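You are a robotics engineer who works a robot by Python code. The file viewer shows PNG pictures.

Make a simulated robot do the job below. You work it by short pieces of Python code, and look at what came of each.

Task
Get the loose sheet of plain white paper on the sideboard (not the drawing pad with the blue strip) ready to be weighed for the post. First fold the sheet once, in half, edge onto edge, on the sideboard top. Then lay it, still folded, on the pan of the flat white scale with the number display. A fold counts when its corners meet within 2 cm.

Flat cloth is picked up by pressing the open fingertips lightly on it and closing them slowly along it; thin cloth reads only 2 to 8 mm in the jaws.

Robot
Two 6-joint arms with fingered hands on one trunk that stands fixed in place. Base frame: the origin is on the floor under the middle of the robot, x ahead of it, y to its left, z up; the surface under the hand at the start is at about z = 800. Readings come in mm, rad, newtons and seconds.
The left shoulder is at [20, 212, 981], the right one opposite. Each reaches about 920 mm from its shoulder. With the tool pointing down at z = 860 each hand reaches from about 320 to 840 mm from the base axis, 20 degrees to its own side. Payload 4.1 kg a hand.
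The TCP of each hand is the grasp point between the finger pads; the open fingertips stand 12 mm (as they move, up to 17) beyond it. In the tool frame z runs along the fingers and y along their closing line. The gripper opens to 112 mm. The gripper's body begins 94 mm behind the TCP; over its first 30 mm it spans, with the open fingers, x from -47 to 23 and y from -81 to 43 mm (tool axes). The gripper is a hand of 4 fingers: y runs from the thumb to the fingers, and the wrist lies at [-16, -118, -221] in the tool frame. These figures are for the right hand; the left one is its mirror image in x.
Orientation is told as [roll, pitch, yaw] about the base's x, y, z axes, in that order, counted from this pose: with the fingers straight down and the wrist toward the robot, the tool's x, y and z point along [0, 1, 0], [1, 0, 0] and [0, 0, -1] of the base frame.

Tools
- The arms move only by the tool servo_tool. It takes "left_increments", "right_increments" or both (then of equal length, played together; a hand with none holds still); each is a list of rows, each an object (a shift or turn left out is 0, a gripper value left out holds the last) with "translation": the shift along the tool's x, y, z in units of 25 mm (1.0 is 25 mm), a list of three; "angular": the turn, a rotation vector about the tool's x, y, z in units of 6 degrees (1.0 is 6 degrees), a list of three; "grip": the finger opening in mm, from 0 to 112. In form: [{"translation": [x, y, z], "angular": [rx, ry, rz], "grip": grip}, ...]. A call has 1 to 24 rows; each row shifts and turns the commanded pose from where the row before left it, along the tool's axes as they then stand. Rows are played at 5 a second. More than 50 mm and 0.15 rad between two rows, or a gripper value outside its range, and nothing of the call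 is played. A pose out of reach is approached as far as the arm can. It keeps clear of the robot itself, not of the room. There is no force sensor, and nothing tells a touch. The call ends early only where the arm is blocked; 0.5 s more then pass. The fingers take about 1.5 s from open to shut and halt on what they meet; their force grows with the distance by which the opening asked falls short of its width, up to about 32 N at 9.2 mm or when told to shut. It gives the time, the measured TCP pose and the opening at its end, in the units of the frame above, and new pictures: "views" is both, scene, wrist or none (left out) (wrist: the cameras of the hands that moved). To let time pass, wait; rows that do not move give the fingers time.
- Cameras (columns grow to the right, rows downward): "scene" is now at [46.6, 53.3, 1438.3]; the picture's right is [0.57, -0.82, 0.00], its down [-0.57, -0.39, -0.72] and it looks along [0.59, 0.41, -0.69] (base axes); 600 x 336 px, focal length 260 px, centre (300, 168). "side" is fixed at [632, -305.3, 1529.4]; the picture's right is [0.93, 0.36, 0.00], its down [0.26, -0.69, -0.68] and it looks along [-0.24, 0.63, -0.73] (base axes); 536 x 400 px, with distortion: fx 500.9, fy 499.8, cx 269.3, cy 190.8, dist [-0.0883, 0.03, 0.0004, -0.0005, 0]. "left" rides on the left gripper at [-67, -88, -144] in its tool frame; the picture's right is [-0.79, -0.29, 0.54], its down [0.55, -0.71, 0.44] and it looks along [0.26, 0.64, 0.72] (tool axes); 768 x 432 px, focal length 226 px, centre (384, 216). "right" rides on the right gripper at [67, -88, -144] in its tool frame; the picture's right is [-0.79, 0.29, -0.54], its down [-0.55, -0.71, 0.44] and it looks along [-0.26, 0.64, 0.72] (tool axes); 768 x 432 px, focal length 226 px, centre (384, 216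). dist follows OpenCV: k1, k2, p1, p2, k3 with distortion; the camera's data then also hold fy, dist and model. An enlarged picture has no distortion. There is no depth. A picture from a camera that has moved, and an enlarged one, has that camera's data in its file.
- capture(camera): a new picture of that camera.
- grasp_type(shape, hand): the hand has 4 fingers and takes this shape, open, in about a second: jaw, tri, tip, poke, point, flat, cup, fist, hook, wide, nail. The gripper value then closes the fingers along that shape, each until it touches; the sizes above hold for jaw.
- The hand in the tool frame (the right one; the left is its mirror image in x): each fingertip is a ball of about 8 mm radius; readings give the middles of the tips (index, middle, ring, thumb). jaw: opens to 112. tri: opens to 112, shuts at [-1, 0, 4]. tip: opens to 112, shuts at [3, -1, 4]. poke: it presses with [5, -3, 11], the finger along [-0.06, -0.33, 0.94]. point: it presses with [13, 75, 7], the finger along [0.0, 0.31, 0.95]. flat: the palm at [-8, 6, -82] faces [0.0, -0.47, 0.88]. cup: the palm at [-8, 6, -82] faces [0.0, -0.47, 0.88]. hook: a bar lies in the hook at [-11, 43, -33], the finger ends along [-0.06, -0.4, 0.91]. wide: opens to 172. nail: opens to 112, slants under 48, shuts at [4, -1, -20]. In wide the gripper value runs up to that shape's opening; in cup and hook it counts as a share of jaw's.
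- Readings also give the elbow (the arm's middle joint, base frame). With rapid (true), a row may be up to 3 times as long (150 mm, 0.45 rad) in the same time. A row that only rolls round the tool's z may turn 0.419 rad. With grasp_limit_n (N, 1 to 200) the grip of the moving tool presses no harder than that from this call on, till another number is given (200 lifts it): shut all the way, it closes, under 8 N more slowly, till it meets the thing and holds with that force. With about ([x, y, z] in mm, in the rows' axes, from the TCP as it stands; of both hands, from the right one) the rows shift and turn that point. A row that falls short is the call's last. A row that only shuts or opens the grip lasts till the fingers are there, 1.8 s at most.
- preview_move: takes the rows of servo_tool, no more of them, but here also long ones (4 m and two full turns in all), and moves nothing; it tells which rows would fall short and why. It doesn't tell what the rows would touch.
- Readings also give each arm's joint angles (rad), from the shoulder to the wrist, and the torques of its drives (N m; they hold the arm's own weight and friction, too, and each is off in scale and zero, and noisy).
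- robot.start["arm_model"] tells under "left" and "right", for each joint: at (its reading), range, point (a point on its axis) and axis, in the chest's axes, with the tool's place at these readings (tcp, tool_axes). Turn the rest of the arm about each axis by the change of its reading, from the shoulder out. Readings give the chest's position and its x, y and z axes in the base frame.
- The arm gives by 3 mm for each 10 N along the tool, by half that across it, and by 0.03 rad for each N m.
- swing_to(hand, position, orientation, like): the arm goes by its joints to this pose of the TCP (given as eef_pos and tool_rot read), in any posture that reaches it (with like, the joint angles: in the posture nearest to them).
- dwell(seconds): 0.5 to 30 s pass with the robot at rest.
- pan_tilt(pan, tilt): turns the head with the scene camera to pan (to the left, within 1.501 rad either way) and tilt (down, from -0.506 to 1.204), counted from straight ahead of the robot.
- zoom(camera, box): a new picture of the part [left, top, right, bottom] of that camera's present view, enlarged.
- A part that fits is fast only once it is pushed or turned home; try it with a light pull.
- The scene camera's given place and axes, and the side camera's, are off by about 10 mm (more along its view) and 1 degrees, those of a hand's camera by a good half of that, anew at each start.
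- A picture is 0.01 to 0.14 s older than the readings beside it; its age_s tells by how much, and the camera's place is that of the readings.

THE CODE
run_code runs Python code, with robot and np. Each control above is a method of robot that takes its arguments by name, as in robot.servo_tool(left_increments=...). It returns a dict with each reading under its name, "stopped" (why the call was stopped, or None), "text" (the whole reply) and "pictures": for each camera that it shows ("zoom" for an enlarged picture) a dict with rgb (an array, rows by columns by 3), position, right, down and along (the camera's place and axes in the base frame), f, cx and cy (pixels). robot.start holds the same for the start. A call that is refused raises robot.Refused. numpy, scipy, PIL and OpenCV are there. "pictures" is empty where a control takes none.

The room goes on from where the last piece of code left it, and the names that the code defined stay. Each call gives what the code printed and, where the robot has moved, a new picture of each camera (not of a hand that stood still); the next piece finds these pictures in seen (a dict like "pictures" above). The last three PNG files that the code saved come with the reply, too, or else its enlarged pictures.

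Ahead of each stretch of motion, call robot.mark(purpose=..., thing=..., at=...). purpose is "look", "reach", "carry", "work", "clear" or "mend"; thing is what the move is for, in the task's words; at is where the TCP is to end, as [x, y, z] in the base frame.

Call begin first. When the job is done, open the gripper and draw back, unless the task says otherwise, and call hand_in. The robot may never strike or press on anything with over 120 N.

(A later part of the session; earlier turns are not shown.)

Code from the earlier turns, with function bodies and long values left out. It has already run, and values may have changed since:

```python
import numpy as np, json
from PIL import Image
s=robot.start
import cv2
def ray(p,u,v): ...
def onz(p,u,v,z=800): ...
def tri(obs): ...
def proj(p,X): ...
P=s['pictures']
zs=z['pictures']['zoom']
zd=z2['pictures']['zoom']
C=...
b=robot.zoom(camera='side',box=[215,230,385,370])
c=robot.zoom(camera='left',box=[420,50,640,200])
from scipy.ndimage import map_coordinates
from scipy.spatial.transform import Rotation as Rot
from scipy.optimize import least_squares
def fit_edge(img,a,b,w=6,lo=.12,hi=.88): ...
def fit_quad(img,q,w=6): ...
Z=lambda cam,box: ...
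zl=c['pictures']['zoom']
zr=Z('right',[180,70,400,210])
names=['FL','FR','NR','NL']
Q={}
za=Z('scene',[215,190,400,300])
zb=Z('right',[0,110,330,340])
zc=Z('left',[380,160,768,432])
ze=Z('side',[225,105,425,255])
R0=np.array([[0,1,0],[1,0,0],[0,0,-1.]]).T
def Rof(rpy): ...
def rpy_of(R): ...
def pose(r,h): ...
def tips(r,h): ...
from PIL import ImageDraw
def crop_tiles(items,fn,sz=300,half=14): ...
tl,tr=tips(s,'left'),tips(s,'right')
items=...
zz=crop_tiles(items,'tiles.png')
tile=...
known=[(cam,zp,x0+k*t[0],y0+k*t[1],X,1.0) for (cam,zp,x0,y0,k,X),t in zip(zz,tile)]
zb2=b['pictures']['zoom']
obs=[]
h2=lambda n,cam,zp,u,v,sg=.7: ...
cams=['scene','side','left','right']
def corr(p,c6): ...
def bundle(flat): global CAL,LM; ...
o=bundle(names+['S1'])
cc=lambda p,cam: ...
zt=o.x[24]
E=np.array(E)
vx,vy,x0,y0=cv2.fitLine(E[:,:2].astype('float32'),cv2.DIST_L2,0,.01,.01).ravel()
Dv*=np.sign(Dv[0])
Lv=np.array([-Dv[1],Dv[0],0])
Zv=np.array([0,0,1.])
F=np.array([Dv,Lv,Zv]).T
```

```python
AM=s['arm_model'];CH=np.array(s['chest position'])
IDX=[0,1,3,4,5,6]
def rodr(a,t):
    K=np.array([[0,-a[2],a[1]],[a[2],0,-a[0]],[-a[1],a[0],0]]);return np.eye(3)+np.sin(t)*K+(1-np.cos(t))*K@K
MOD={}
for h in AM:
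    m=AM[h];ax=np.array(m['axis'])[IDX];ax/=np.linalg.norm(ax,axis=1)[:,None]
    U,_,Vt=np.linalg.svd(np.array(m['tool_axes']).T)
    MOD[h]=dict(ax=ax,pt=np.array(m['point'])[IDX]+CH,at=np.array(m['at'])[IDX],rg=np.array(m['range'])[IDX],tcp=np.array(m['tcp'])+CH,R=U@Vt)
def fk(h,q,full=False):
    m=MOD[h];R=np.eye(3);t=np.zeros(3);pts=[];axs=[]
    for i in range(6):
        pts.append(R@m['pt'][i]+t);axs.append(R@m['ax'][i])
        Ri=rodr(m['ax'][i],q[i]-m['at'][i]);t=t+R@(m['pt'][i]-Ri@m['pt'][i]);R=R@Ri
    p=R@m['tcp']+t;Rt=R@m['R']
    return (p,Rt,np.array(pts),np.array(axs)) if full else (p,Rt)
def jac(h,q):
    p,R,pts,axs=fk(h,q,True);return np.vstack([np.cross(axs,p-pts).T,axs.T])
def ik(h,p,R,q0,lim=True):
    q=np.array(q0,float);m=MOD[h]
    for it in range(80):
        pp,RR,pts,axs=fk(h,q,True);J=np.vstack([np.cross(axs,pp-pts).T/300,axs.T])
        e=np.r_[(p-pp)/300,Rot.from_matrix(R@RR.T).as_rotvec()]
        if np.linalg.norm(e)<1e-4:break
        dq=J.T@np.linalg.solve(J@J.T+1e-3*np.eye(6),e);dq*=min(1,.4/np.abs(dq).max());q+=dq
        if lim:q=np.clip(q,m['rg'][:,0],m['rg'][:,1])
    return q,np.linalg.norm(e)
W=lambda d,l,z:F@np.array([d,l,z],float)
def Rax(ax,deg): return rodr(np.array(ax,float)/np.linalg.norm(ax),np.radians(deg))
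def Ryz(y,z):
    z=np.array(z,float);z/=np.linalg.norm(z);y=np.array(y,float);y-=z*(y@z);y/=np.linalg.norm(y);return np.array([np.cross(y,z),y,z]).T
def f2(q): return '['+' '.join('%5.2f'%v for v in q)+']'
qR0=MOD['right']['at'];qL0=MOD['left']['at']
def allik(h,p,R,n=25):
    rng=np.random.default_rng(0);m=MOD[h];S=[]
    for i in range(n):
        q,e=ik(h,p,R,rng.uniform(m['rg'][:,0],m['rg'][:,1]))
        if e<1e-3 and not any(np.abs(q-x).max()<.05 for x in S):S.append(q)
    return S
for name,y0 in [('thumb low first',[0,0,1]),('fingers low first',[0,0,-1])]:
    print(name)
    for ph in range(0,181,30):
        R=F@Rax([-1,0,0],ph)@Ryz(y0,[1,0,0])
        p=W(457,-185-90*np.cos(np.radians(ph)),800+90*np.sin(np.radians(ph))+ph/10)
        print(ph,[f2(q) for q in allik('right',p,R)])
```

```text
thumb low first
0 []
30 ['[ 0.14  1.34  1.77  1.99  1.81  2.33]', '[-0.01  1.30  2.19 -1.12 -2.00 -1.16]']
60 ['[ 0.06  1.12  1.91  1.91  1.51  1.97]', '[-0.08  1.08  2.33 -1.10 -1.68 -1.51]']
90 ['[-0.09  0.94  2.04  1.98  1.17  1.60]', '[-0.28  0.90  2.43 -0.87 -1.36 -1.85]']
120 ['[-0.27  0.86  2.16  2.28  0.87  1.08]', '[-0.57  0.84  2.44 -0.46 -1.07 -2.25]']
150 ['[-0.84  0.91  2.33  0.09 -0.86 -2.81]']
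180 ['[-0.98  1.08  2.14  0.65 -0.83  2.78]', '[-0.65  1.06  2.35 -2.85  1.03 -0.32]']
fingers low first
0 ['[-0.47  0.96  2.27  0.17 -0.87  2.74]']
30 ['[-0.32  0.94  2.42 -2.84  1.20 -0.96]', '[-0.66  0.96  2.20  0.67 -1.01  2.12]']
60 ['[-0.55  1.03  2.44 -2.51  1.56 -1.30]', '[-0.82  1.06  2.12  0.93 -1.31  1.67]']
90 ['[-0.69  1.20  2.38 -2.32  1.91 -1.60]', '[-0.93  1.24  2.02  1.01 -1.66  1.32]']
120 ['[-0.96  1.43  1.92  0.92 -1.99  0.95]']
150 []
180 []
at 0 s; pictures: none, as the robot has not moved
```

```python
def margin(h,q):
    m=MOD[h];return np.minimum(q-m['rg'][:,0],m['rg'][:,1]-q).min()
def Rh(ph,pitch,yaw):
    # ph: clockwise roll seen from the robot, 0 = thumb under; pitch: fingers down; yaw in the sheet's plane (to the left at ph=0)
    return F@Rax([0,1,0],pitch)@Rax([1,0,0],ph)@Rax([0,0,1],yaw)@Ryz([0,0,1],[1,0,0])
for l in (-100,-170):
  for yaw in (-30,-15,0,15,30,45):
    row=[]
    for pitch,ph in [(10,0),(20,0),(30,0),(20,15),(10,25)]:
        q,e=ik('right',W(457,l,801),Rh(ph,pitch,yaw),[-.9,1.4,1.9,.5,-1.9,.5],lim=False)
        row.append('%5.2f'%q[4])
    q2,e=ik('right',W(480,l-170,816),Rh(180,25,yaw),[-.5,1,2.2,.2,-.9,2.7],lim=False)
    print(l,yaw,row,f2(q),'end',f2(q2))
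```

```text
-100 -30 ['-2.15', '-2.00', '-1.82', '-1.84', '-1.88'] [-1.11  1.60  1.62  1.15 -1.88 -0.00] end [-0.10  0.83  1.90 -2.49 -0.35  4.76]
-100 -15 ['-2.25', '-2.08', '-1.88', '-1.94', '-2.01'] [-1.04  1.63  1.77  0.92 -2.01  0.24] end [-0.43  0.80  2.00 -0.45  0.06  3.18]
-100 0 ['-2.36', '-2.19', '-1.97', '-2.11', '-2.20'] [-0.91  1.67  1.87  0.60 -2.20  0.35] end [-0.33  0.84  1.78  2.25 -0.25  0.53]
-100 15 ['-2.30', '-2.17', '-1.98', '-2.24', '-2.38'] [-0.73  1.69  1.93  0.14 -2.38  0.28] end [-0.50  0.90  1.72  1.91 -0.49  1.16]
-100 30 ['-2.07', '-1.98', '-1.84', '-2.21', '-2.41'] [-0.51  1.69  1.95 -0.47 -2.41  0.06] end [-0.60  0.99  1.61  1.89 -0.74  1.41]
-100 45 ['-1.88', '-1.79', '-1.69', '-2.06', '-2.29'] [-0.32  1.70  1.85 -0.94 -2.29  0.01] end [-0.67  1.12  1.43  1.95 -1.00  1.53]
-170 -30 ['-2.25', '-2.10', '-1.92', '-1.92', '-1.95'] [-0.94  1.56  1.76  1.02 -1.95  0.08] end [ 0.03  0.85  1.73 -2.68 -0.51  4.84]
-170 -15 ['-2.36', '-2.19', '-1.98', '-2.05', '-2.11'] [-0.84  1.59  1.90  0.74 -2.11  0.26] end [-0.30  0.81  1.79  0.03  0.26  2.58]
-170 0 ['-2.38', '-2.22', '-2.01', '-2.20', '-2.30'] [-0.68  1.62  1.99  0.35 -2.30  0.28] end [-0.36  0.82  1.89  0.52 -0.09  2.28]
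-170 15 ['-2.19', '-2.07', '-1.90', '-2.23', '-2.40'] [-0.48  1.62  2.04 -0.21 -2.40  0.10] end [-0.34  0.86  1.69  1.95 -0.43  0.96]
-170 30 ['-1.95', '-1.85', '-1.71', '-2.08', '-2.32'] [-0.26  1.61  2.00 -0.78 -2.32 -0.05] end [-0.46  0.95  1.61  1.84 -0.68  1.31]
-170 45 ['-1.80', '-1.70', '-1.59', '-1.94', '-2.19'] [-0.12  1.64  1.84 -1.11 -2.19  0.04] end [-0.54  1.06  1.46  1.88 -0.94  1.48]
at 0 s; pictures: none, as the robot has not moved
```

```python
ZT=799.
def Rflat(yaw): return Rax([0,0,1],yaw)@Ryz([0,0,1],[1,0,0])   # in (d,l,z)
def Rbend(beta,th):
    # the flap travels toward n (beta=0: to the left, beta=90: to the wall)
    n=np.array([np.sin(np.radians(beta)),np.cos(np.radians(beta)),0]);return Rax(np.cross([0,0,1],n),th)
for yaw in (-15,-30,-45):
    print('yaw',yaw)
    for th in (30,40,55,70,90):
        row=[]
        for beta in (90,75,60,45,30,15,0):
            p=W(470+th*.15*np.sin(np.radians(beta)),-258+max(0,th-30)*.7*np.cos(np.radians(beta)),ZT+th*.9)
            q,e=ik('right',p,F@Rbend(beta,th)@Rflat(yaw),[-.5,1.4,1.9,0,-1.9,-.3],lim=False);row.append('%5.2f'%q[4])
        print(th,row,f2(q))
    q=[-.5,1,2.2,-.3,-1.2,-2]
    for th in (110,130,150,165,180):
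        q,e=ik('right',W(472,-185+85*(th-90)/90,ZT+90-(th-90)*.8),F@Rbend(0,th)@Rflat(yaw),q,lim=False);print(th,f2(q))
```

```text
yaw -15
30 ['-1.92', '-1.97', '-2.05', '-2.13', '-2.19', '-2.24', '-2.27'] [-0.14  1.49  2.06 -0.93 -2.27 -1.31]
40 ['-1.63', '-1.71', '-1.83', '-1.97', '-2.07', '-2.13', '-2.16'] [-0.10  1.44  2.10 -1.04 -2.16 -1.48]
55 ['-1.13', '-1.25', '-1.44', '-1.67', '-1.87', '-1.96', '-1.98'] [-0.07  1.35  2.15 -1.13 -1.98 -1.69]
70 ['-0.62', '-0.77', '-1.01', '-1.33', '-1.63', '-1.78', '-1.79'] [-0.07  1.24  2.21 -1.15 -1.79 -1.86]
90 ['-0.48', '-0.48', '-0.55', '-0.84', '-1.25', '-1.51', '-1.55'] [-0.11  1.09  2.28 -1.11 -1.55 -2.06]
110 [-0.28  1.04  2.35 -0.90 -1.37 -2.32]
130 [-0.40  0.99  2.37 -0.69 -1.18 -2.58]
150 [-0.57  0.98  2.35 -0.39 -1.00 -2.88]
165 [-0.70  0.99  2.30 -0.11 -0.89 -3.15]
180 [-0.82  1.03  2.22  0.22 -0.80 -3.47]
yaw -30
30 ['-1.93', '-2.03', '-2.14', '-2.27', '-2.37', '-2.45', '-2.50'] [-0.29  1.62  1.91 -0.66 -2.50 -1.33]
40 ['-1.68', '-1.81', '-1.98', '-2.16', '-2.30', '-2.37', '-2.40'] [-0.21  1.57  1.96 -0.91 -2.40 -1.61]
55 ['-1.26', '-1.44', '-1.68', '-1.94', '-2.15', '-2.21', '-2.20'] [-0.12  1.49  2.02 -1.13 -2.20 -1.88]
70 ['-0.86', '-1.05', '-1.33', '-1.67', '-1.95', '-2.03', '-2.00'] [-0.07  1.40  2.07 -1.24 -2.00 -2.06]
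90 ['-0.69', '-0.72', '-0.89', '-1.25', '-1.64', '-1.77', '-1.72'] [-0.06  1.24  2.15 -1.28 -1.72 -2.24]
110 [-0.17  1.16  2.23 -1.17 -1.49 -2.48]
130 [-0.24  1.08  2.27 -1.04 -1.25 -2.69]
150 [-0.38  1.01  2.31 -0.80 -1.03 -2.94]
165 [-0.51  0.99  2.30 -0.54 -0.87 -3.16]
180 [-0.66  0.98  2.26 -0.21 -0.73 -3.45]
yaw -45
30 ['-1.93', '-2.04', '-2.18', '-2.31', '-2.43', '-2.53', '-2.59'] [-0.43  1.74  1.65 -0.26 -2.59 -1.21]
40 ['-1.74', '-1.89', '-2.07', '-2.26', '-2.42', '-2.52', '-2.57'] [-0.33  1.70  1.74 -0.69 -2.57 -1.62]
55 ['-1.42', '-1.61', '-1.86', '-2.13', '-2.34', '-2.40', '-2.39'] [-0.19  1.63  1.82 -1.12 -2.39 -2.02]
70 ['-1.11', '-1.31', '-1.61', '-1.95', '-2.20', '-2.21', '-2.16'] [-0.09  1.54  1.87 -1.31 -2.16 -2.22]
90 ['-0.92', '-0.99', '-1.23', '-1.62', '-1.94', '-1.92', '-1.86'] [-0.03  1.39  1.95 -1.44 -1.86 -2.38]
110 [-0.08  1.29  2.04 -1.42 -1.58 -2.57]
130 [-0.12  1.18  2.10 -1.38 -1.29 -2.72]
150 [-0.22  1.07  2.18 -1.23 -1.01 -2.90]
165 [-0.34  1.00  2.22 -1.03 -0.81 -3.08]
180 [-0.49  0.96  2.22 -0.73 -0.62 -3.32]
at 0 s; pictures: none, as the robot has not moved
```

```python
robot.mark(purpose='reach',thing='sheet of paper',at=[float(v) for v in W(760,-90,830)])
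r=robot.grasp_type(shape='flat',hand='left')
print(r['text'])
a=Z('side',[200,0,400,150])
```

```text
t: 0.9
left_eef_pos: [426.5, 364.7, 976.0]
left_tool_rot: [0.001, 0.001, 0.378]
left_grip_width: 0.0
left_shape: flat
left_fingertips: [[-16.8, 106.0, -26.9], [11.2, 114.8, -18.9], [37.7, 101.4, -20.7], [-53.7, 57.5, -49.3]]
left_joint angles: [0.119, -0.031, 0.0, 2.375, -1.438, 0.431, 1.407]
left_joint torques: [-1.79, -8.16, 0.78, -5.69, -0.91, -0.3, 0.14]
left_elbow: [42.4, 346.1, 1327.6]
right_eef_pos: [552.2, 0.8, 986.5]
right_tool_rot: [-0.001, -0.001, 0.377]
right_grip_width: 111.2
right_shape: jaw
right_fingertips: [[12.2, 62.9, 4.3], [-11.0, 64.2, 4.1], [-34.2, 63.5, 0.0], [0.1, -65.4, 1.5]]
right_joint angles: [-0.557, 0.538, 0.0, 1.824, -0.918, 0.457, 0.846]
right_joint torques: [-4.71, -15.38, 0.12, -7.41, -1.0, -0.67, -0.05]
right_elbow: [210.2, -203.8, 1304.2]
chest position: [-0.0, -0.2, 980.1]
chest axes: [[1.0, 0.0, 0.0], [0.0, 1.0, 0.0], [0.0, 0.0, 1.0]]
head pan, tilt: [0.607, 0.761]
at 1 s; pictures: scene, left, side, 025_zoom.png
```

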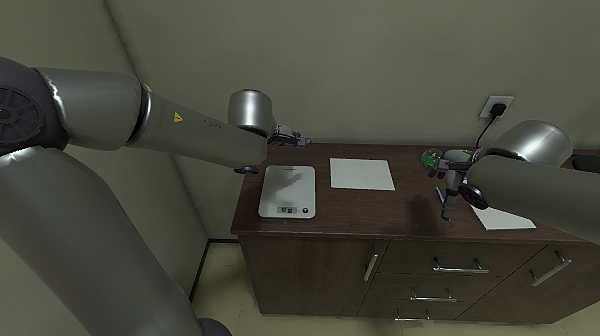

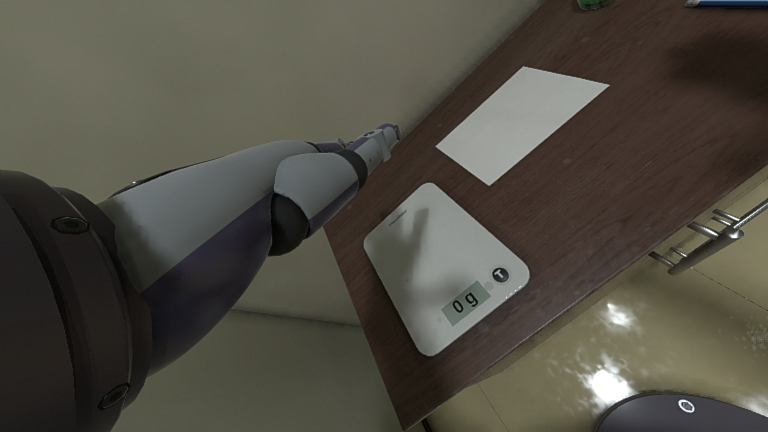

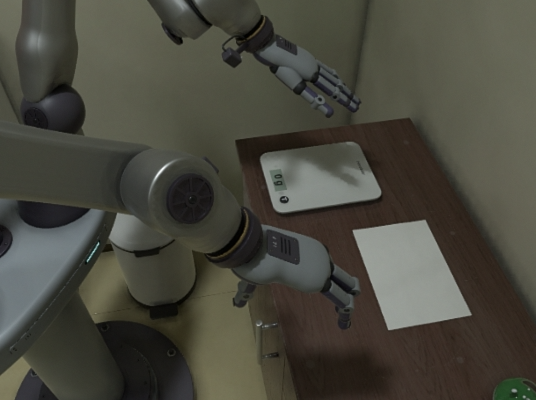

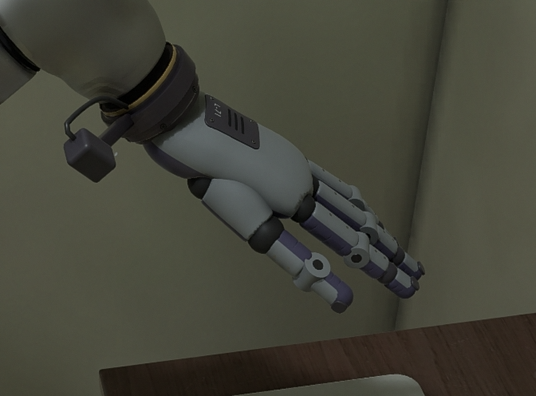

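```python
from scipy.spatial.transform import Slerp
from scipy.interpolate import CubicSpline
CMD={h:pose(r,h) for h in('left','right')}
LOG=[]
def rows_of(h,poses,grips=None):
    p,R=CMD[h];out=[]
    for i,(p2,R2) in enumerate(poses):
        row={'translation':[float(v) for v in R.T@(p2-p)/25],'angular':[float(v) for v in np.degrees(Rot.from_matrix(R.T@R2).as_rotvec())/6]}
        if grips is not None and grips[i] is not None: row['grip']=float(grips[i])
        out.append(row);p,R=p2,R2
    return out
def ease(n,k=.25):
    t=(np.arange(n)+.5)/n;v=np.minimum(1,np.minimum(t,1-t)/k+.15);return np.cumsum(v)/v.sum()
def interp(A,B,n,via=None):
    S=Slerp([0,1],Rot.from_matrix([A[1],B[1]]));out=[]
    for t in np.clip(ease(n),0,1):
        p=A[0]+(B[0]-A[0])*t if via is None else (1-t)**2*A[0]+2*t*(1-t)*via+t*t*B[0]
        out.append((p,S(t).as_matrix()))
    return out
def qof(r,h): return np.array(r[h+'_joint angles'])[IDX]
def check(h,poses,q=None):
    q=qof(r,h) if q is None else q;Qs=[]
    for p,R in poses:
        q,e=ik(h,p,R,q,lim=False);Qs.append(q)
    Qs=np.array(Qs);print(h,'end',f2(Qs[-1]),'min',f2(Qs.min(0)),'max',f2(Qs.max(0)),'margin %.2f'%min(margin(h,q) for q in Qs),'step %.2f'%(np.abs(np.diff(Qs,axis=0)).max() if len(Qs)>1 else 0));return Qs
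def prev(left=None,right=None):
    kw={}
    if left:kw['left_increments']=rows_of('left',left)
    if right:kw['right_increments']=rows_of('right',right)
    print(robot.preview_move(**kw)['text'])
def report(r,hs):
    for h in hs:
        p,R=pose(r,h);print(h,'tcp',p@F,'err',(p-CMD[h][0])@F,'rot err deg',np.degrees(Rot.from_matrix(R@CMD[h][1].T).as_rotvec())@F,'grip',r[h+'_grip_width'])
        print('  tips',(tips(r,h)@F).round(1).tolist(),'\n  tool',r[h+'_fingertips'],'\n  q',f2(qof(r,h)),'tq',r[h+'_joint torques'])
def go(left=None,right=None,lg=None,rg=None,**kw):
    global r
    if left:kw['left_increments']=rows_of('left',left,lg)
    if right:kw['right_increments']=rows_of('right',right,rg)
    r=robot.servo_tool(**kw);LOG.append(r)
    if left:CMD['left']=left[-1]
    if right:CMD['right']=right[-1]
    print('t',r['t'],'stopped',r['stopped'])
    if r['stopped']:print(r['text'])
    report(r,[h for h,x in(('left',left),('right',right)) if x]);return r
def mark(purpose,thing,p): robot.mark(purpose=purpose,thing=thing,at=[round(float(v),1) for v in p])
TL=np.array([[-16.8,106,-26.9],[11.2,114.8,-18.9],[37.7,101.4,-20.7],[-53.7,57.5,-49.3]])
def Lrot(a,pitch=0,pair=(1,2)):
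    # fingers point to the right, turned a degrees toward the wall; the two tips of pair level
    dn=np.array([0,np.sin(np.radians(pitch)),np.cos(np.radians(pitch))]);e=TL[pair[0]]-TL[pair[1]]
    dn[0]=-(dn[1:]@e[1:])/e[0];dn/=np.linalg.norm(dn)
    A=Ryz([0,1,0],dn);B=Ryz([np.sin(np.radians(a)),-np.cos(np.radians(a)),0],[0,0,-1])
    return F@B@A.T
def Lpose(d,l,z,R,i=1): return (W(d,l,z)-R@TL[i],R)
for a_ in(0,10,20):
    A=Lpose(752,-100,813,Lrot(a_,3));B=Lpose(557,-115,807,Lrot(a_-5.5,3))
    print(a_,((A[0]+TL@A[1].T)@F).round(0).tolist())
    path=interp(CMD['left'],A,16,via=A[0]+[-30,0,150]);Qs=check('left',path);check('left',interp(A,B,10),Qs[-1])
    print(fk('left',Qs[-1],True)[2]@F)
prev(left=path)
```

```text
0 [[725.0, -92.0, 824.0], [752.0, -100.0, 813.0], [779.0, -87.0, 813.0], [690.0, -45.0, 852.0]]
left end [ 0.36  1.09  0.52  0.28  1.38 -1.40] min [ 0.13 -0.02  0.52 -1.42  0.30 -1.40] max [ 0.36  1.09  2.35  0.28  1.38  1.36] margin 0.21 step 0.45
left end [ 0.26  0.61  1.69  0.39  0.75 -1.63] min [ 0.26  0.61  0.63  0.28  0.75 -1.63] max [ 0.35  1.04  1.69  0.39  1.32 -1.42] margin 0.60 step 0.18
[[ 101.2  120.9  828.7]
 [ 131.1  167.4  980.1]
 [ 491.9  128.3 1070.4]
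 [ 586.1  117.  1090.5]
 [ 776.2  122.3 1025.8]
 [ 771.    83.   968.1]]
10 [[724.0, -97.0, 824.0], [752.0, -100.0, 813.0], [776.0, -82.0, 813.0], [682.0, -56.0, 852.0]]
left end [ 0.35  0.90  0.95  0.30  1.05 -1.32] min [ 0.13 -0.02  0.95 -1.42  0.29 -1.32] max [ 0.35  0.90  2.36  0.30  1.05  1.37] margin 0.21 step 0.38
left end [ 0.25  0.55  1.84  0.46  0.57 -1.56] min [ 0.25  0.55  1.00  0.30  0.57 -1.56] max [ 0.34  0.88  1.84  0.46  1.02 -1.33] margin 0.73 step 0.13
[[ 101.2  120.9  828.7]
 [ 131.1  167.4  980.1]
 [ 471.8  150.6 1133.4]
 [ 566.7  130.5 1131.7]
 [ 737.3  123.1 1025.8]
 [ 738.9   83.5  968.1]]
20 [[724.0, -102.0, 824.0], [752.0, -100.0, 813.0], [772.0, -78.0, 813.0], [675.0, -69.0, 852.0]]
left end [ 0.32  0.79  1.21  0.30  0.79 -1.19] min [ 0.12 -0.02  1.21 -1.43  0.28 -1.19] max [ 0.32  0.79  2.36  0.30  0.79  1.37] margin 0.21 step 0.33
left end [ 0.22  0.49  1.98  0.56  0.39 -1.50] min [ 0.22  0.49  1.26  0.31  0.39 -1.50] max [ 0.32  0.77  1.98  0.56  0.77 -1.20] margin 0.59 step 0.11
[[ 101.2  120.9  828.7]
 [ 131.1  167.4  980.1]
 [ 453.4  159.8 1169.7]
 [ 545.4  133.3 1154.6]
 [ 698.8  117.2 1025.8]
 [ 707.3   78.5  968.1]]
every row is in reach
left fingertips at the last pose, as now bent (base frame): [[665.0, 305.0, 825.0], [688.0, 322.0, 814.0], [694.0, 351.0, 814.0], [606.0, 308.0, 853.0]]
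at 1 s; pictures: scene, side
```

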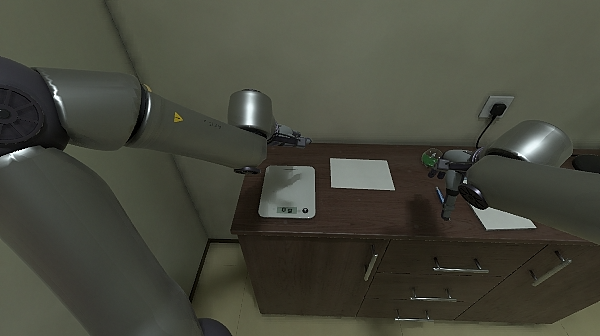

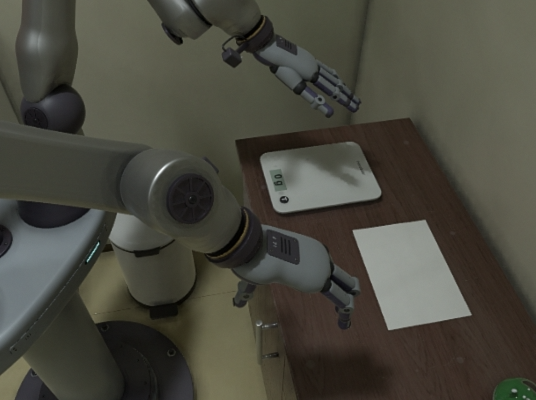

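```python
def interp(A,B,n,via=None,pt=np.zeros(3),k=.25,rot_end=1.):
    S=Slerp([0,1],Rot.from_matrix([A[1],B[1]]));out=[];a=A[0]+A[1]@pt;b=B[0]+B[1]@pt
    for t in np.clip(ease(n,k),0,1):
        p=a+(b-a)*t if via is None else (1-t)**2*a+2*t*(1-t)*via+t*t*b
        R=S(min(1,t/rot_end)).as_matrix();out.append((p-R@pt,R))
    return out
A=Lpose(746,-101,813,Lrot(8,3))
path=interp(CMD['left'],A,17,via=W(746,-95,930),pt=TL[1])
check('left',path)
print(np.array([(p+R@TL[1])@F for p,R in path])[-6:])
mark('reach','sheet of paper',A[0])
go(left=path)
```

```text
left end [ 0.35  0.91  0.93  0.30  1.07 -1.34] min [ 0.12 -0.02  0.93 -1.44  0.22 -1.34] max [ 0.35  0.91  2.37  0.30  1.07  1.39] margin 0.20 step 0.44
[[ 741.3  -88.4  868.1]
 [ 743.6  -94.   852.9]
 [ 745.1  -97.9  837.7]
 [ 745.8  -99.9  825.8]
 [ 746.  -100.7  817.5]
 [ 746.  -101.   813. ]]
t 4.8 stopped None
left tcp [717.8  13.  802.3] err [0.7 1.4 1.1] rot err deg [ 0.2 -0.1  0.1] grip 0.0
  tips [[719.4, -96.0, 825.5], [747.3, -102.8, 817.6], [774.6, -91.0, 821.9], [688.2, -57.3, 854.7]] 
  tool [[-16.4, 106.7, -27.8], [10.8, 117.8, -23.0], [39.0, 109.7, -29.4], [-44.2, 62.4, -52.2]] 
  q [ 0.35  0.90  0.94  0.29  1.07 -1.34] tq [-6.31, -22.32, 0.76, -5.15, 0.14, -0.1, 0.11]
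at 5 s; pictures: scene, left, side
```

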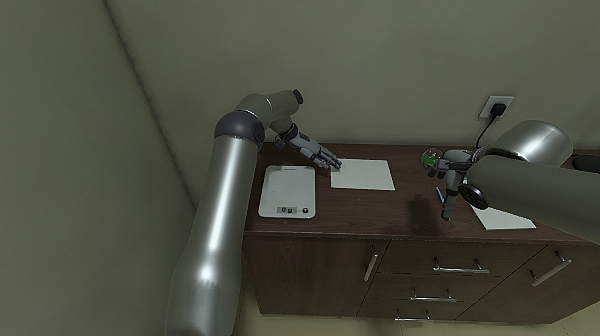

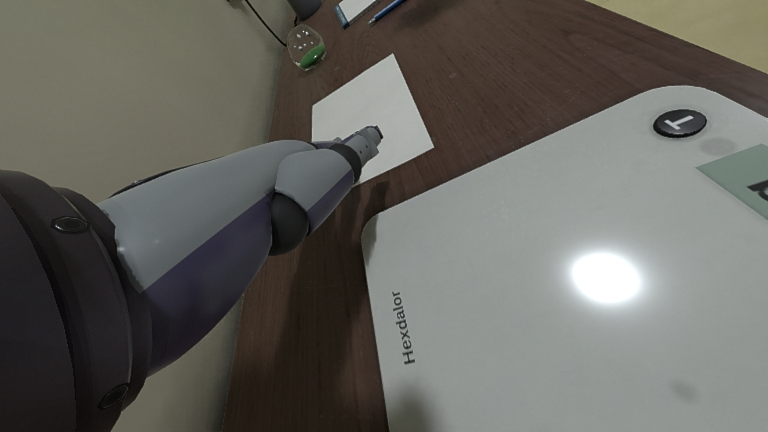

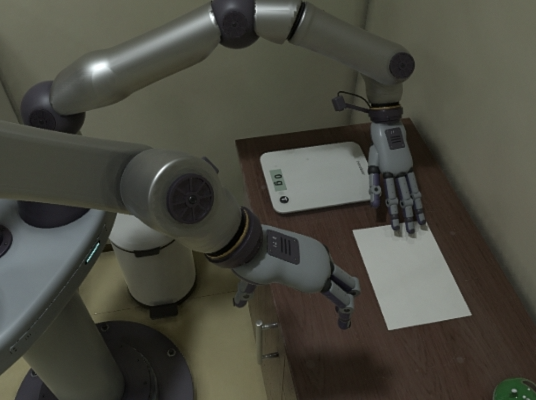

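```python
TL=np.array(r['left_fingertips'])
tl=tips(r,'left')
def crop_tiles(items,fn,sz=300,half=14):
    out=Image.new('RGB',(sz*4,sz*((len(items)+3)//4)));zz=[]
    for i,(cam,base,X) in enumerate(items):
        u,v=proj(cc(base,cam),X); h=half if cam in('side','scene') else 30
        zp=Z(cam,[max(0,u-h*1.8),max(0,v-h*1.3),u+h*1.8,v+h*1.3]); 
        uu,vv=proj(cc(zp,cam),X); H=zp['rgb'].shape[0]; k=H*0.4
        im=Image.fromarray(np.clip(zp['rgb']*1.4,0,255).astype('uint8')).transform((sz,sz),Image.EXTENT,(uu-k,vv-k,uu+k,vv+k),Image.BICUBIC)
        d=ImageDraw.Draw(im); rr=8*zp['f']/((X-zp['position'])@zp['along'])*sz/(2*k)
        d.ellipse([sz/2-rr,sz/2-rr,sz/2+rr,sz/2+rr],outline='red'); d.text((3,3),str(i)+cam,fill='yellow')
        out.paste(im,(sz*(i%4),sz*(i//4))); zz.append((cam,zp,uu-k,vv-k,2*k/sz,X))
    out.save(fn); return zz
zz=crop_tiles([('side',seen['side'],tl[i]) for i in range(4)]+[('scene',seen['scene'],tl[i]) for i in (0,1,3)]+[('left',seen['left'],tl[3])],'tiles.png')
zl1=Z('left',[280,40,520,200]);zl2=Z('left',[560,80,768,240])
def show(p,cam,pts,fn,k=2,gain=1.):
    im=Image.fromarray(np.clip(p['rgb']*gain,0,255).astype('uint8')).resize((p['rgb'].shape[1]*k,p['rgb'].shape[0]*k),Image.LANCZOS);d=ImageDraw.Draw(im)
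    for X in pts:
        u,v=proj(cc(p,cam),X)*k;d.ellipse([u-3,v-3,u+3,v+3],outline='red')
    im.save(fn)
show(zl1,'left',[LM[n] for n in names+['S1']],'a.png');show(zl2,'left',[LM[n] for n in['T','D1']],'b.png')
```

```text
at 5 s; pictures: tiles.png, a.png, b.png
```

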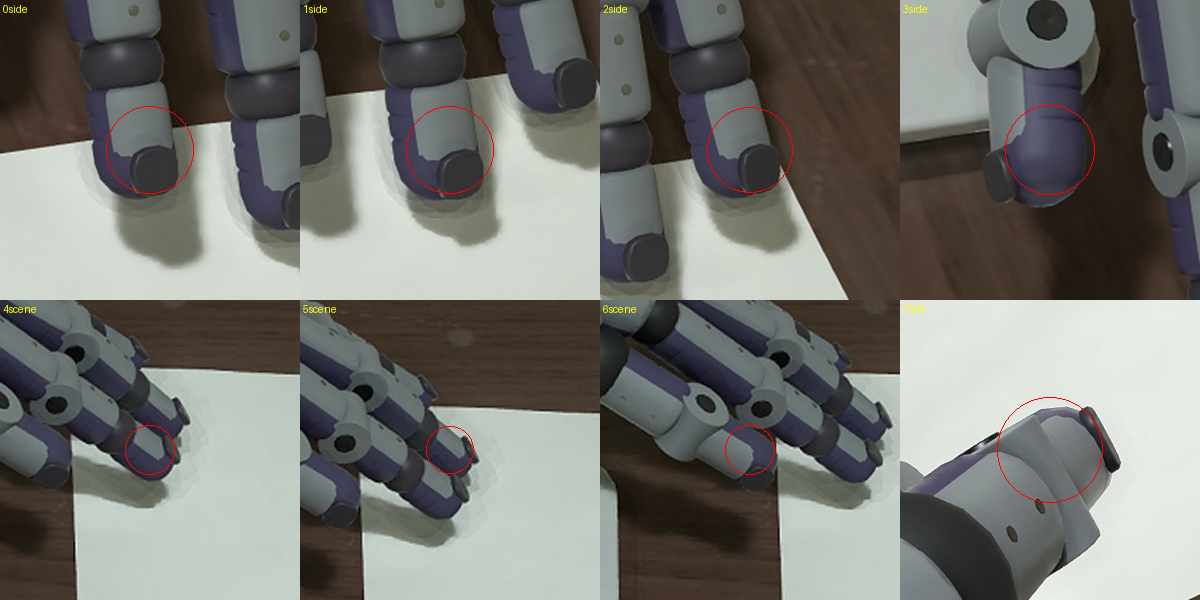

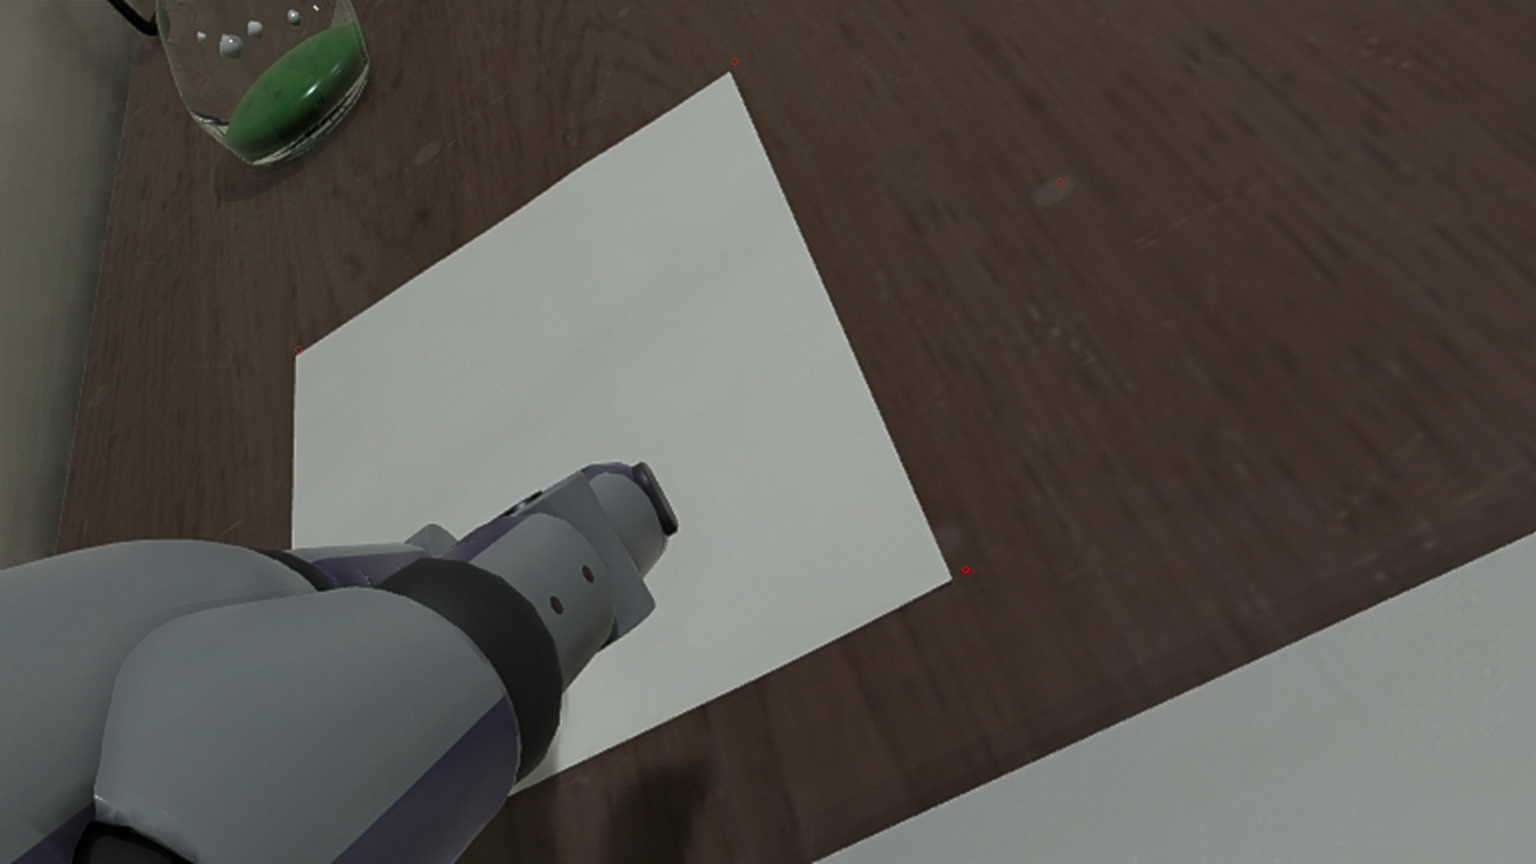

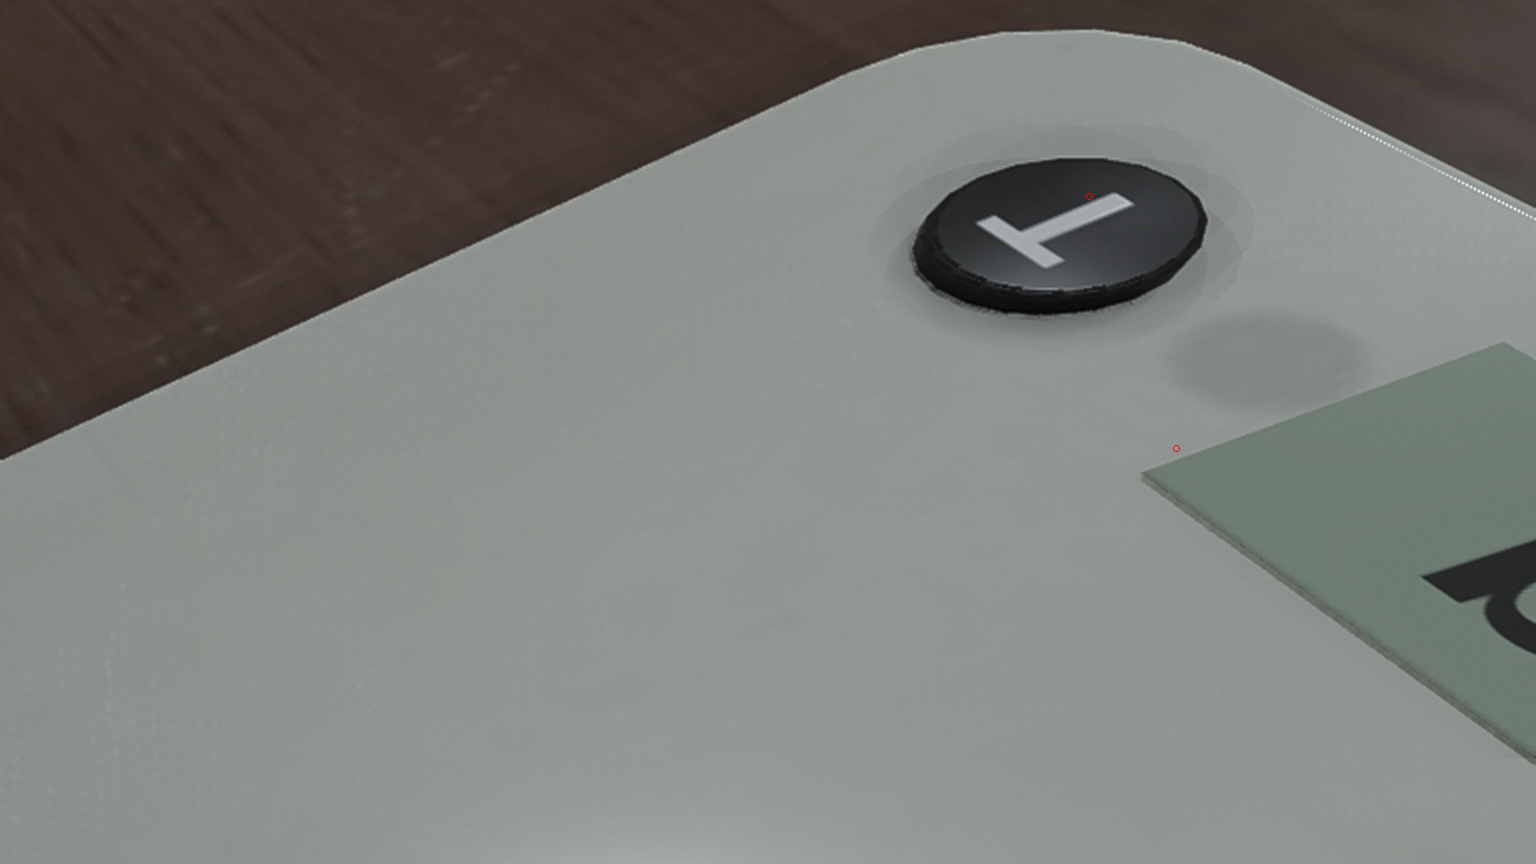

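```python
tile=[(135,155),(135,156),(137,154),(141,164),(146,156),(145,151),(148,159),(160,160)]
known+=[(cam,zp,x0+k*t[0],y0+k*t[1],X,1.0) for (cam,zp,x0,y0,k,X),t in zip(zz,tile)]
h2('FR','left',zl1,296,355,1);h2('NR','left',zl1,731,71,1);h2('NL','left',zl1,953,579,1);h2('S1','left',zl1,1054,192,1);h2('T','left',zl2,1068,224,1);h2('D1','left',zl2,1142,473,1)
o=bundle(names+['S1'])
ZT=o.x[24]
for n in LM: print(n,LM[n]@F)
A=Lpose(744,-101,ZT+8-1.5,Lrot(8,3))
print(((A[0]+TL@A[1].T)@F))
path=interp(CMD['left'],A,5,pt=TL[1],rot_end=.7)
mark('reach','sheet of paper',A[0])
go(left=path)
```

```text
cost 21.71792019852755 161 z 799.4108558048783 0.7255547506191328
scene [ 0.4  7.5 -9.5] [ 0.4  0.5 -0. ]
side [  0.4  -4.6 -19.8] [-0.3  0.6 -0.3]
left [-0.8  5.4 -6.1] [-0.5 -0.  -0.2]
right [ 3.1  5.1 -0.2] [ 0.5  0.3 -0.1]
D1 [437.5 327.  816.6]
D2 [405.2 377.1 817.1]
D3 [385.4 363.7 817.9]
FL [709.4 365.4 799.6]
FR [818.4 185.4 799.5]
H [477.   75.1 741.1]
K [273.5 444.2 797.9]
NL [582.4 288.7 799.3]
NR [691.  108.7 799.6]
S1 [586.9 189.6 799.1]
T [441.  299.  818.8]
D1 [544.7  39.2 816.6]
D2 [544.6  98.8 817.1]
D3 [520.7  98.2 817.9]
FL [794.4 -75.1 799.6]
FR [ 789.1 -285.5  799.5]
H [ 442.1 -194.2  741.1]
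K [469.9 226.4 797.9]
NL [646.2 -71.2 799.3]
NR [ 640.5 -281.3  799.6]
S1 [ 596.5 -157.1  799.1]
T [532.6  13.8 818.8]
[[ 717.5  -94.1  817.5]
 [ 744.  -101.   805.9]
 [ 771.5  -88.9  805.9]
 [ 690.5  -54.8  850. ]]
t 6.1 stopped None
left tcp [713.2  14.7 792.3] err [1.4 0.4 0.2] rot err deg [-0.  -0.3 -0.1] grip 0.0
  tips [[718.5, -93.7, 817.8], [745.1, -100.7, 806.3], [772.2, -88.7, 806.4], [691.4, -54.3, 850.1]] 
  tool [[-16.4, 106.7, -27.8], [10.8, 117.8, -23.0], [38.6, 109.7, -29.3], [-44.2, 62.4, -52.2]] 
  q [ 0.38  1.03  0.69  0.32  1.31 -1.26] tq [-6.12, -22.56, 0.72, -4.67, 0.16, -0.08, 0.05]
at 6 s; pictures: scene, left, side
```

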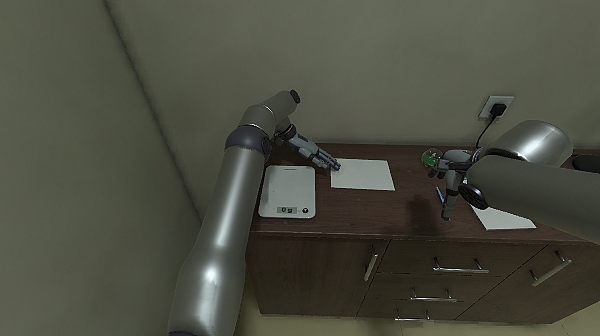

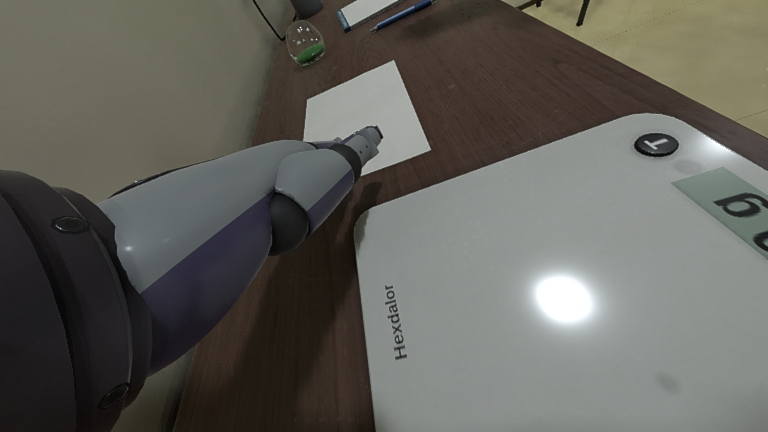

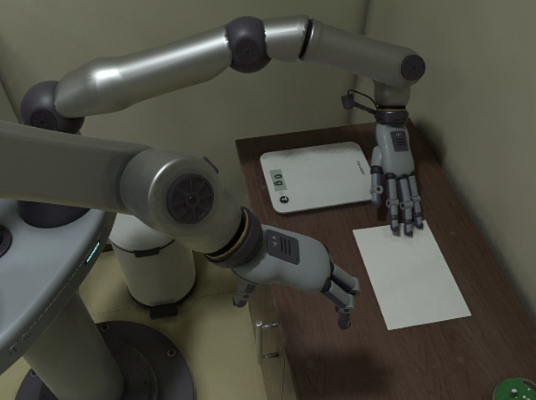

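```python
z0=Z('side',[385,210,439,250])
A=Lpose(744,-101,803.4,Lrot(8,3));B=Lpose(714,-103,803.4,Lrot(7.2,3))
path=interp(CMD['left'],A,2,pt=TL[1])+interp(A,B,4,pt=TL[1])
mark('work','sheet of paper: slide it to the front edge',B[0])
go(left=path)
z1=Z('side',[330,200,480,345])
```

```text
t 7.9 stopped None
left tcp [686.1  12.2 793.9] err [ 2.7 -0.5  4.3] rot err deg [-0.7 -0.5  0.2] grip 0.0
  tips [[690.3, -95.9, 820.7], [716.9, -104.2, 810.2], [744.1, -90.1, 808.0], [663.5, -55.8, 852.5]] 
  tool [[-16.4, 106.7, -27.8], [10.5, 118.7, -23.7], [39.1, 108.3, -27.8], [-44.2, 62.4, -52.2]] 
  q [ 0.37  0.93  0.94  0.35  1.17 -1.32] tq [-5.1, -19.1, 0.79, -4.26, -0.35, 0.04, 0.17]
at 8 s; pictures: scene, left, side, 043_zoom.png, 045_zoom.png
```

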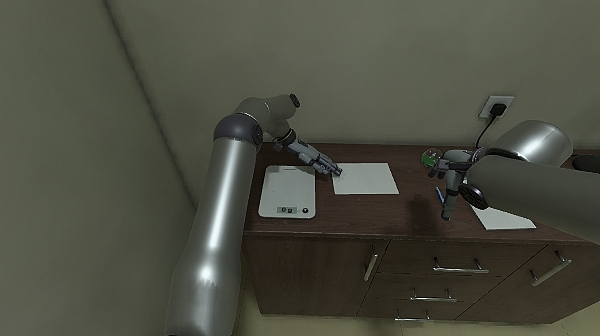

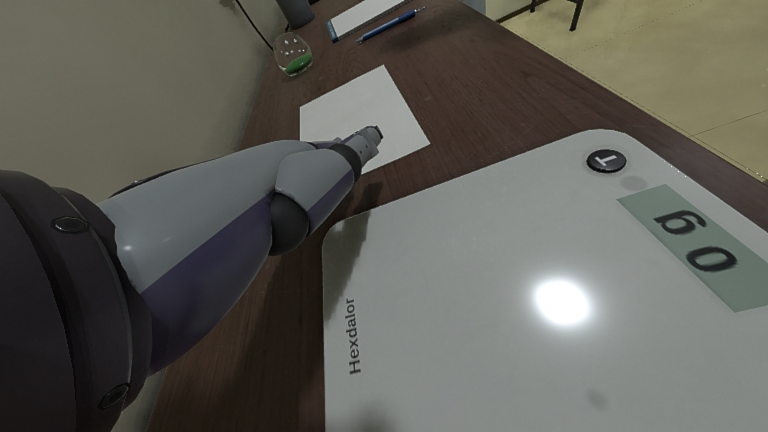

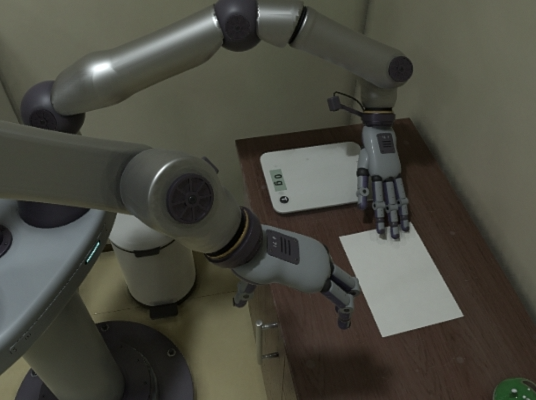

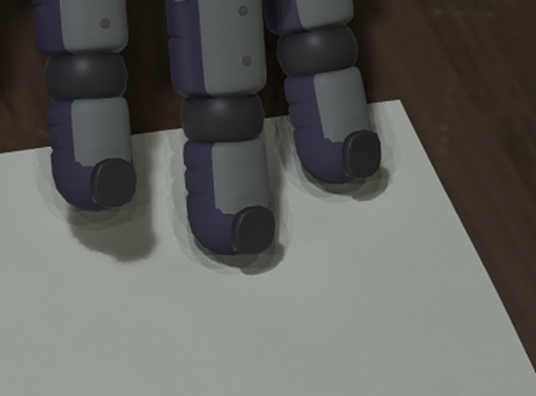

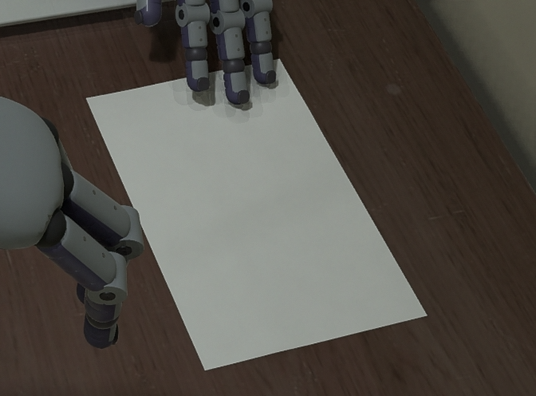

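```python
def sheet_pts(x,Wd=210.):
    d,l,a=x;v=np.array([np.cos(a),np.sin(a),0]);u=np.array([np.sin(a),-np.cos(a),0]);o=np.array([d,l,ZT])
    return np.array([o+148*v,o+148*v+Wd*u,o+Wd*u,o])@F.T
def edge_obs(p,cam,Xs,w=8,n=30):
    q=cc(p,cam);g=p['rgb'].astype(float).mean(2);out=[];cen=proj(q,Xs.mean(0));ss=np.arange(-w,w+.01,.25)
    for i in range(len(Xs)):
        a,b=proj(q,Xs[i]),proj(q,Xs[(i+1)%len(Xs)]);t=(b-a)/np.linalg.norm(b-a);nn=np.array([-t[1],t[0]])
        if nn@(a-cen)<0:nn=-nn
        for f in np.linspace(.05,.95,n):
            c=a+(b-a)*f;qq=c+ss[:,None]*nn
            if qq.min()<1 or qq[:,0].max()>g.shape[1]-2 or qq[:,1].max()>g.shape[0]-2:continue
            v=map_coordinates(g,[qq[:,1]-.5,qq[:,0]-.5],order=1);dv=-np.gradient(v);k=dv.argmax()
            if dv[k]<4 or k<5 or k>len(ss)-6:continue
            sl=slice(k-4,k+5);wt=np.maximum(dv[sl],0);uv=c+nn*(ss[sl]*wt).sum()/wt.sum();out.append((i,onz(q,*uv,Xs[0][2])))
    return out
def fit_sheet(views,x0,Wd=210.):
    x=np.array(x0,float)
    for w in(25,10,5):
        ob=sum([edge_obs(p,cam,sheet_pts(x,Wd),w) for p,cam in views],[])
        def res(x):
            X=sheet_pts(x,Wd);return [np.cross((X[(i+1)%4]-X[i])/np.linalg.norm(X[(i+1)%4]-X[i]),Y-X[i])[2] for i,Y in ob]
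        o=least_squares(res,x,loss='cauchy',f_scale=w/8,x_scale=[1,1,.01]);x=o.x
    print('sheet NL d,l',x[:2],'angle %.1f'%np.degrees(x[2]),'n',len(ob),'med %.2f'%np.median(np.abs(o.fun)),(sheet_pts(x,Wd)@F)[:,:2].round(1).tolist());return x
print([onz(cc(z1,'side'),*uv,ZT)@F for uv in[(280,59),(427,315),(205,370),(86,98)]])
x=fit_sheet([(z1,'side')],[618,-78,0]);x=fit_sheet([(Z('scene',[310,150,420,210]),'scene')],x)
```

```text
[array([765. , -74.2, 799.4]), array([ 774.8, -283.4,  799.4]), array([ 626.7, -290.5,  799.4]), array([616.9, -80.6, 799.4])]
sheet NL d,l [616.9 -81. ] angle 2.7 n 111 med 0.24 [[764.7, -74.0], [774.5, -283.8], [626.7, -290.7], [616.9, -81.0]]
sheet NL d,l [616.7 -81.4] angle 2.7 n 112 med 0.09 [[764.5, -74.4], [774.4, -284.2], [626.6, -291.2], [616.7, -81.4]]
at 8 s; pictures: 047_zoom.png
```

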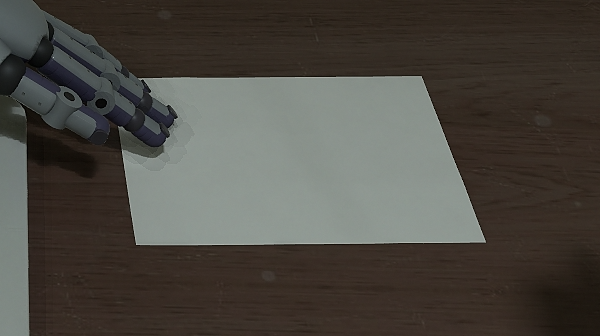

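```python
B=Lpose(654,-107,803.8,Lrot(2,3))
path=interp(CMD['left'],B,6,pt=TL[1])
mark('work','sheet of paper: slide it to the front edge',B[0])
go(left=path)
zc_=Z('scene',[310,150,430,240])
x=fit_sheet([(zc_,'scene')],[560,-80,0])
```

```text
t 9.3 stopped None
left tcp [638.   10.  792.6] err [ 4.  -1.   2.6] rot err deg [-0.9 -0.6  0.7] grip 0.0
  tips [[633.3, -98.0, 819.6], [659.1, -108.5, 809.2], [686.7, -97.9, 807.2], [609.7, -55.8, 851.2]] 
  tool [[-16.4, 106.7, -27.8], [10.5, 118.7, -23.7], [38.4, 109.5, -27.8], [-44.2, 62.4, -52.2]] 
  q [ 0.35  0.81  1.22  0.36  1.06 -1.42] tq [-5.47, -17.58, 0.76, -2.86, -0.27, 0.49, 0.07]
sheet NL d,l [559.9 -75.7] angle -3.3 n 115 med 0.11 [[707.7, -84.2], [695.6, -293.8], [547.8, -285.3], [559.9, -75.7]]
at 9 s; pictures: scene, left, side, 049_zoom.png
```

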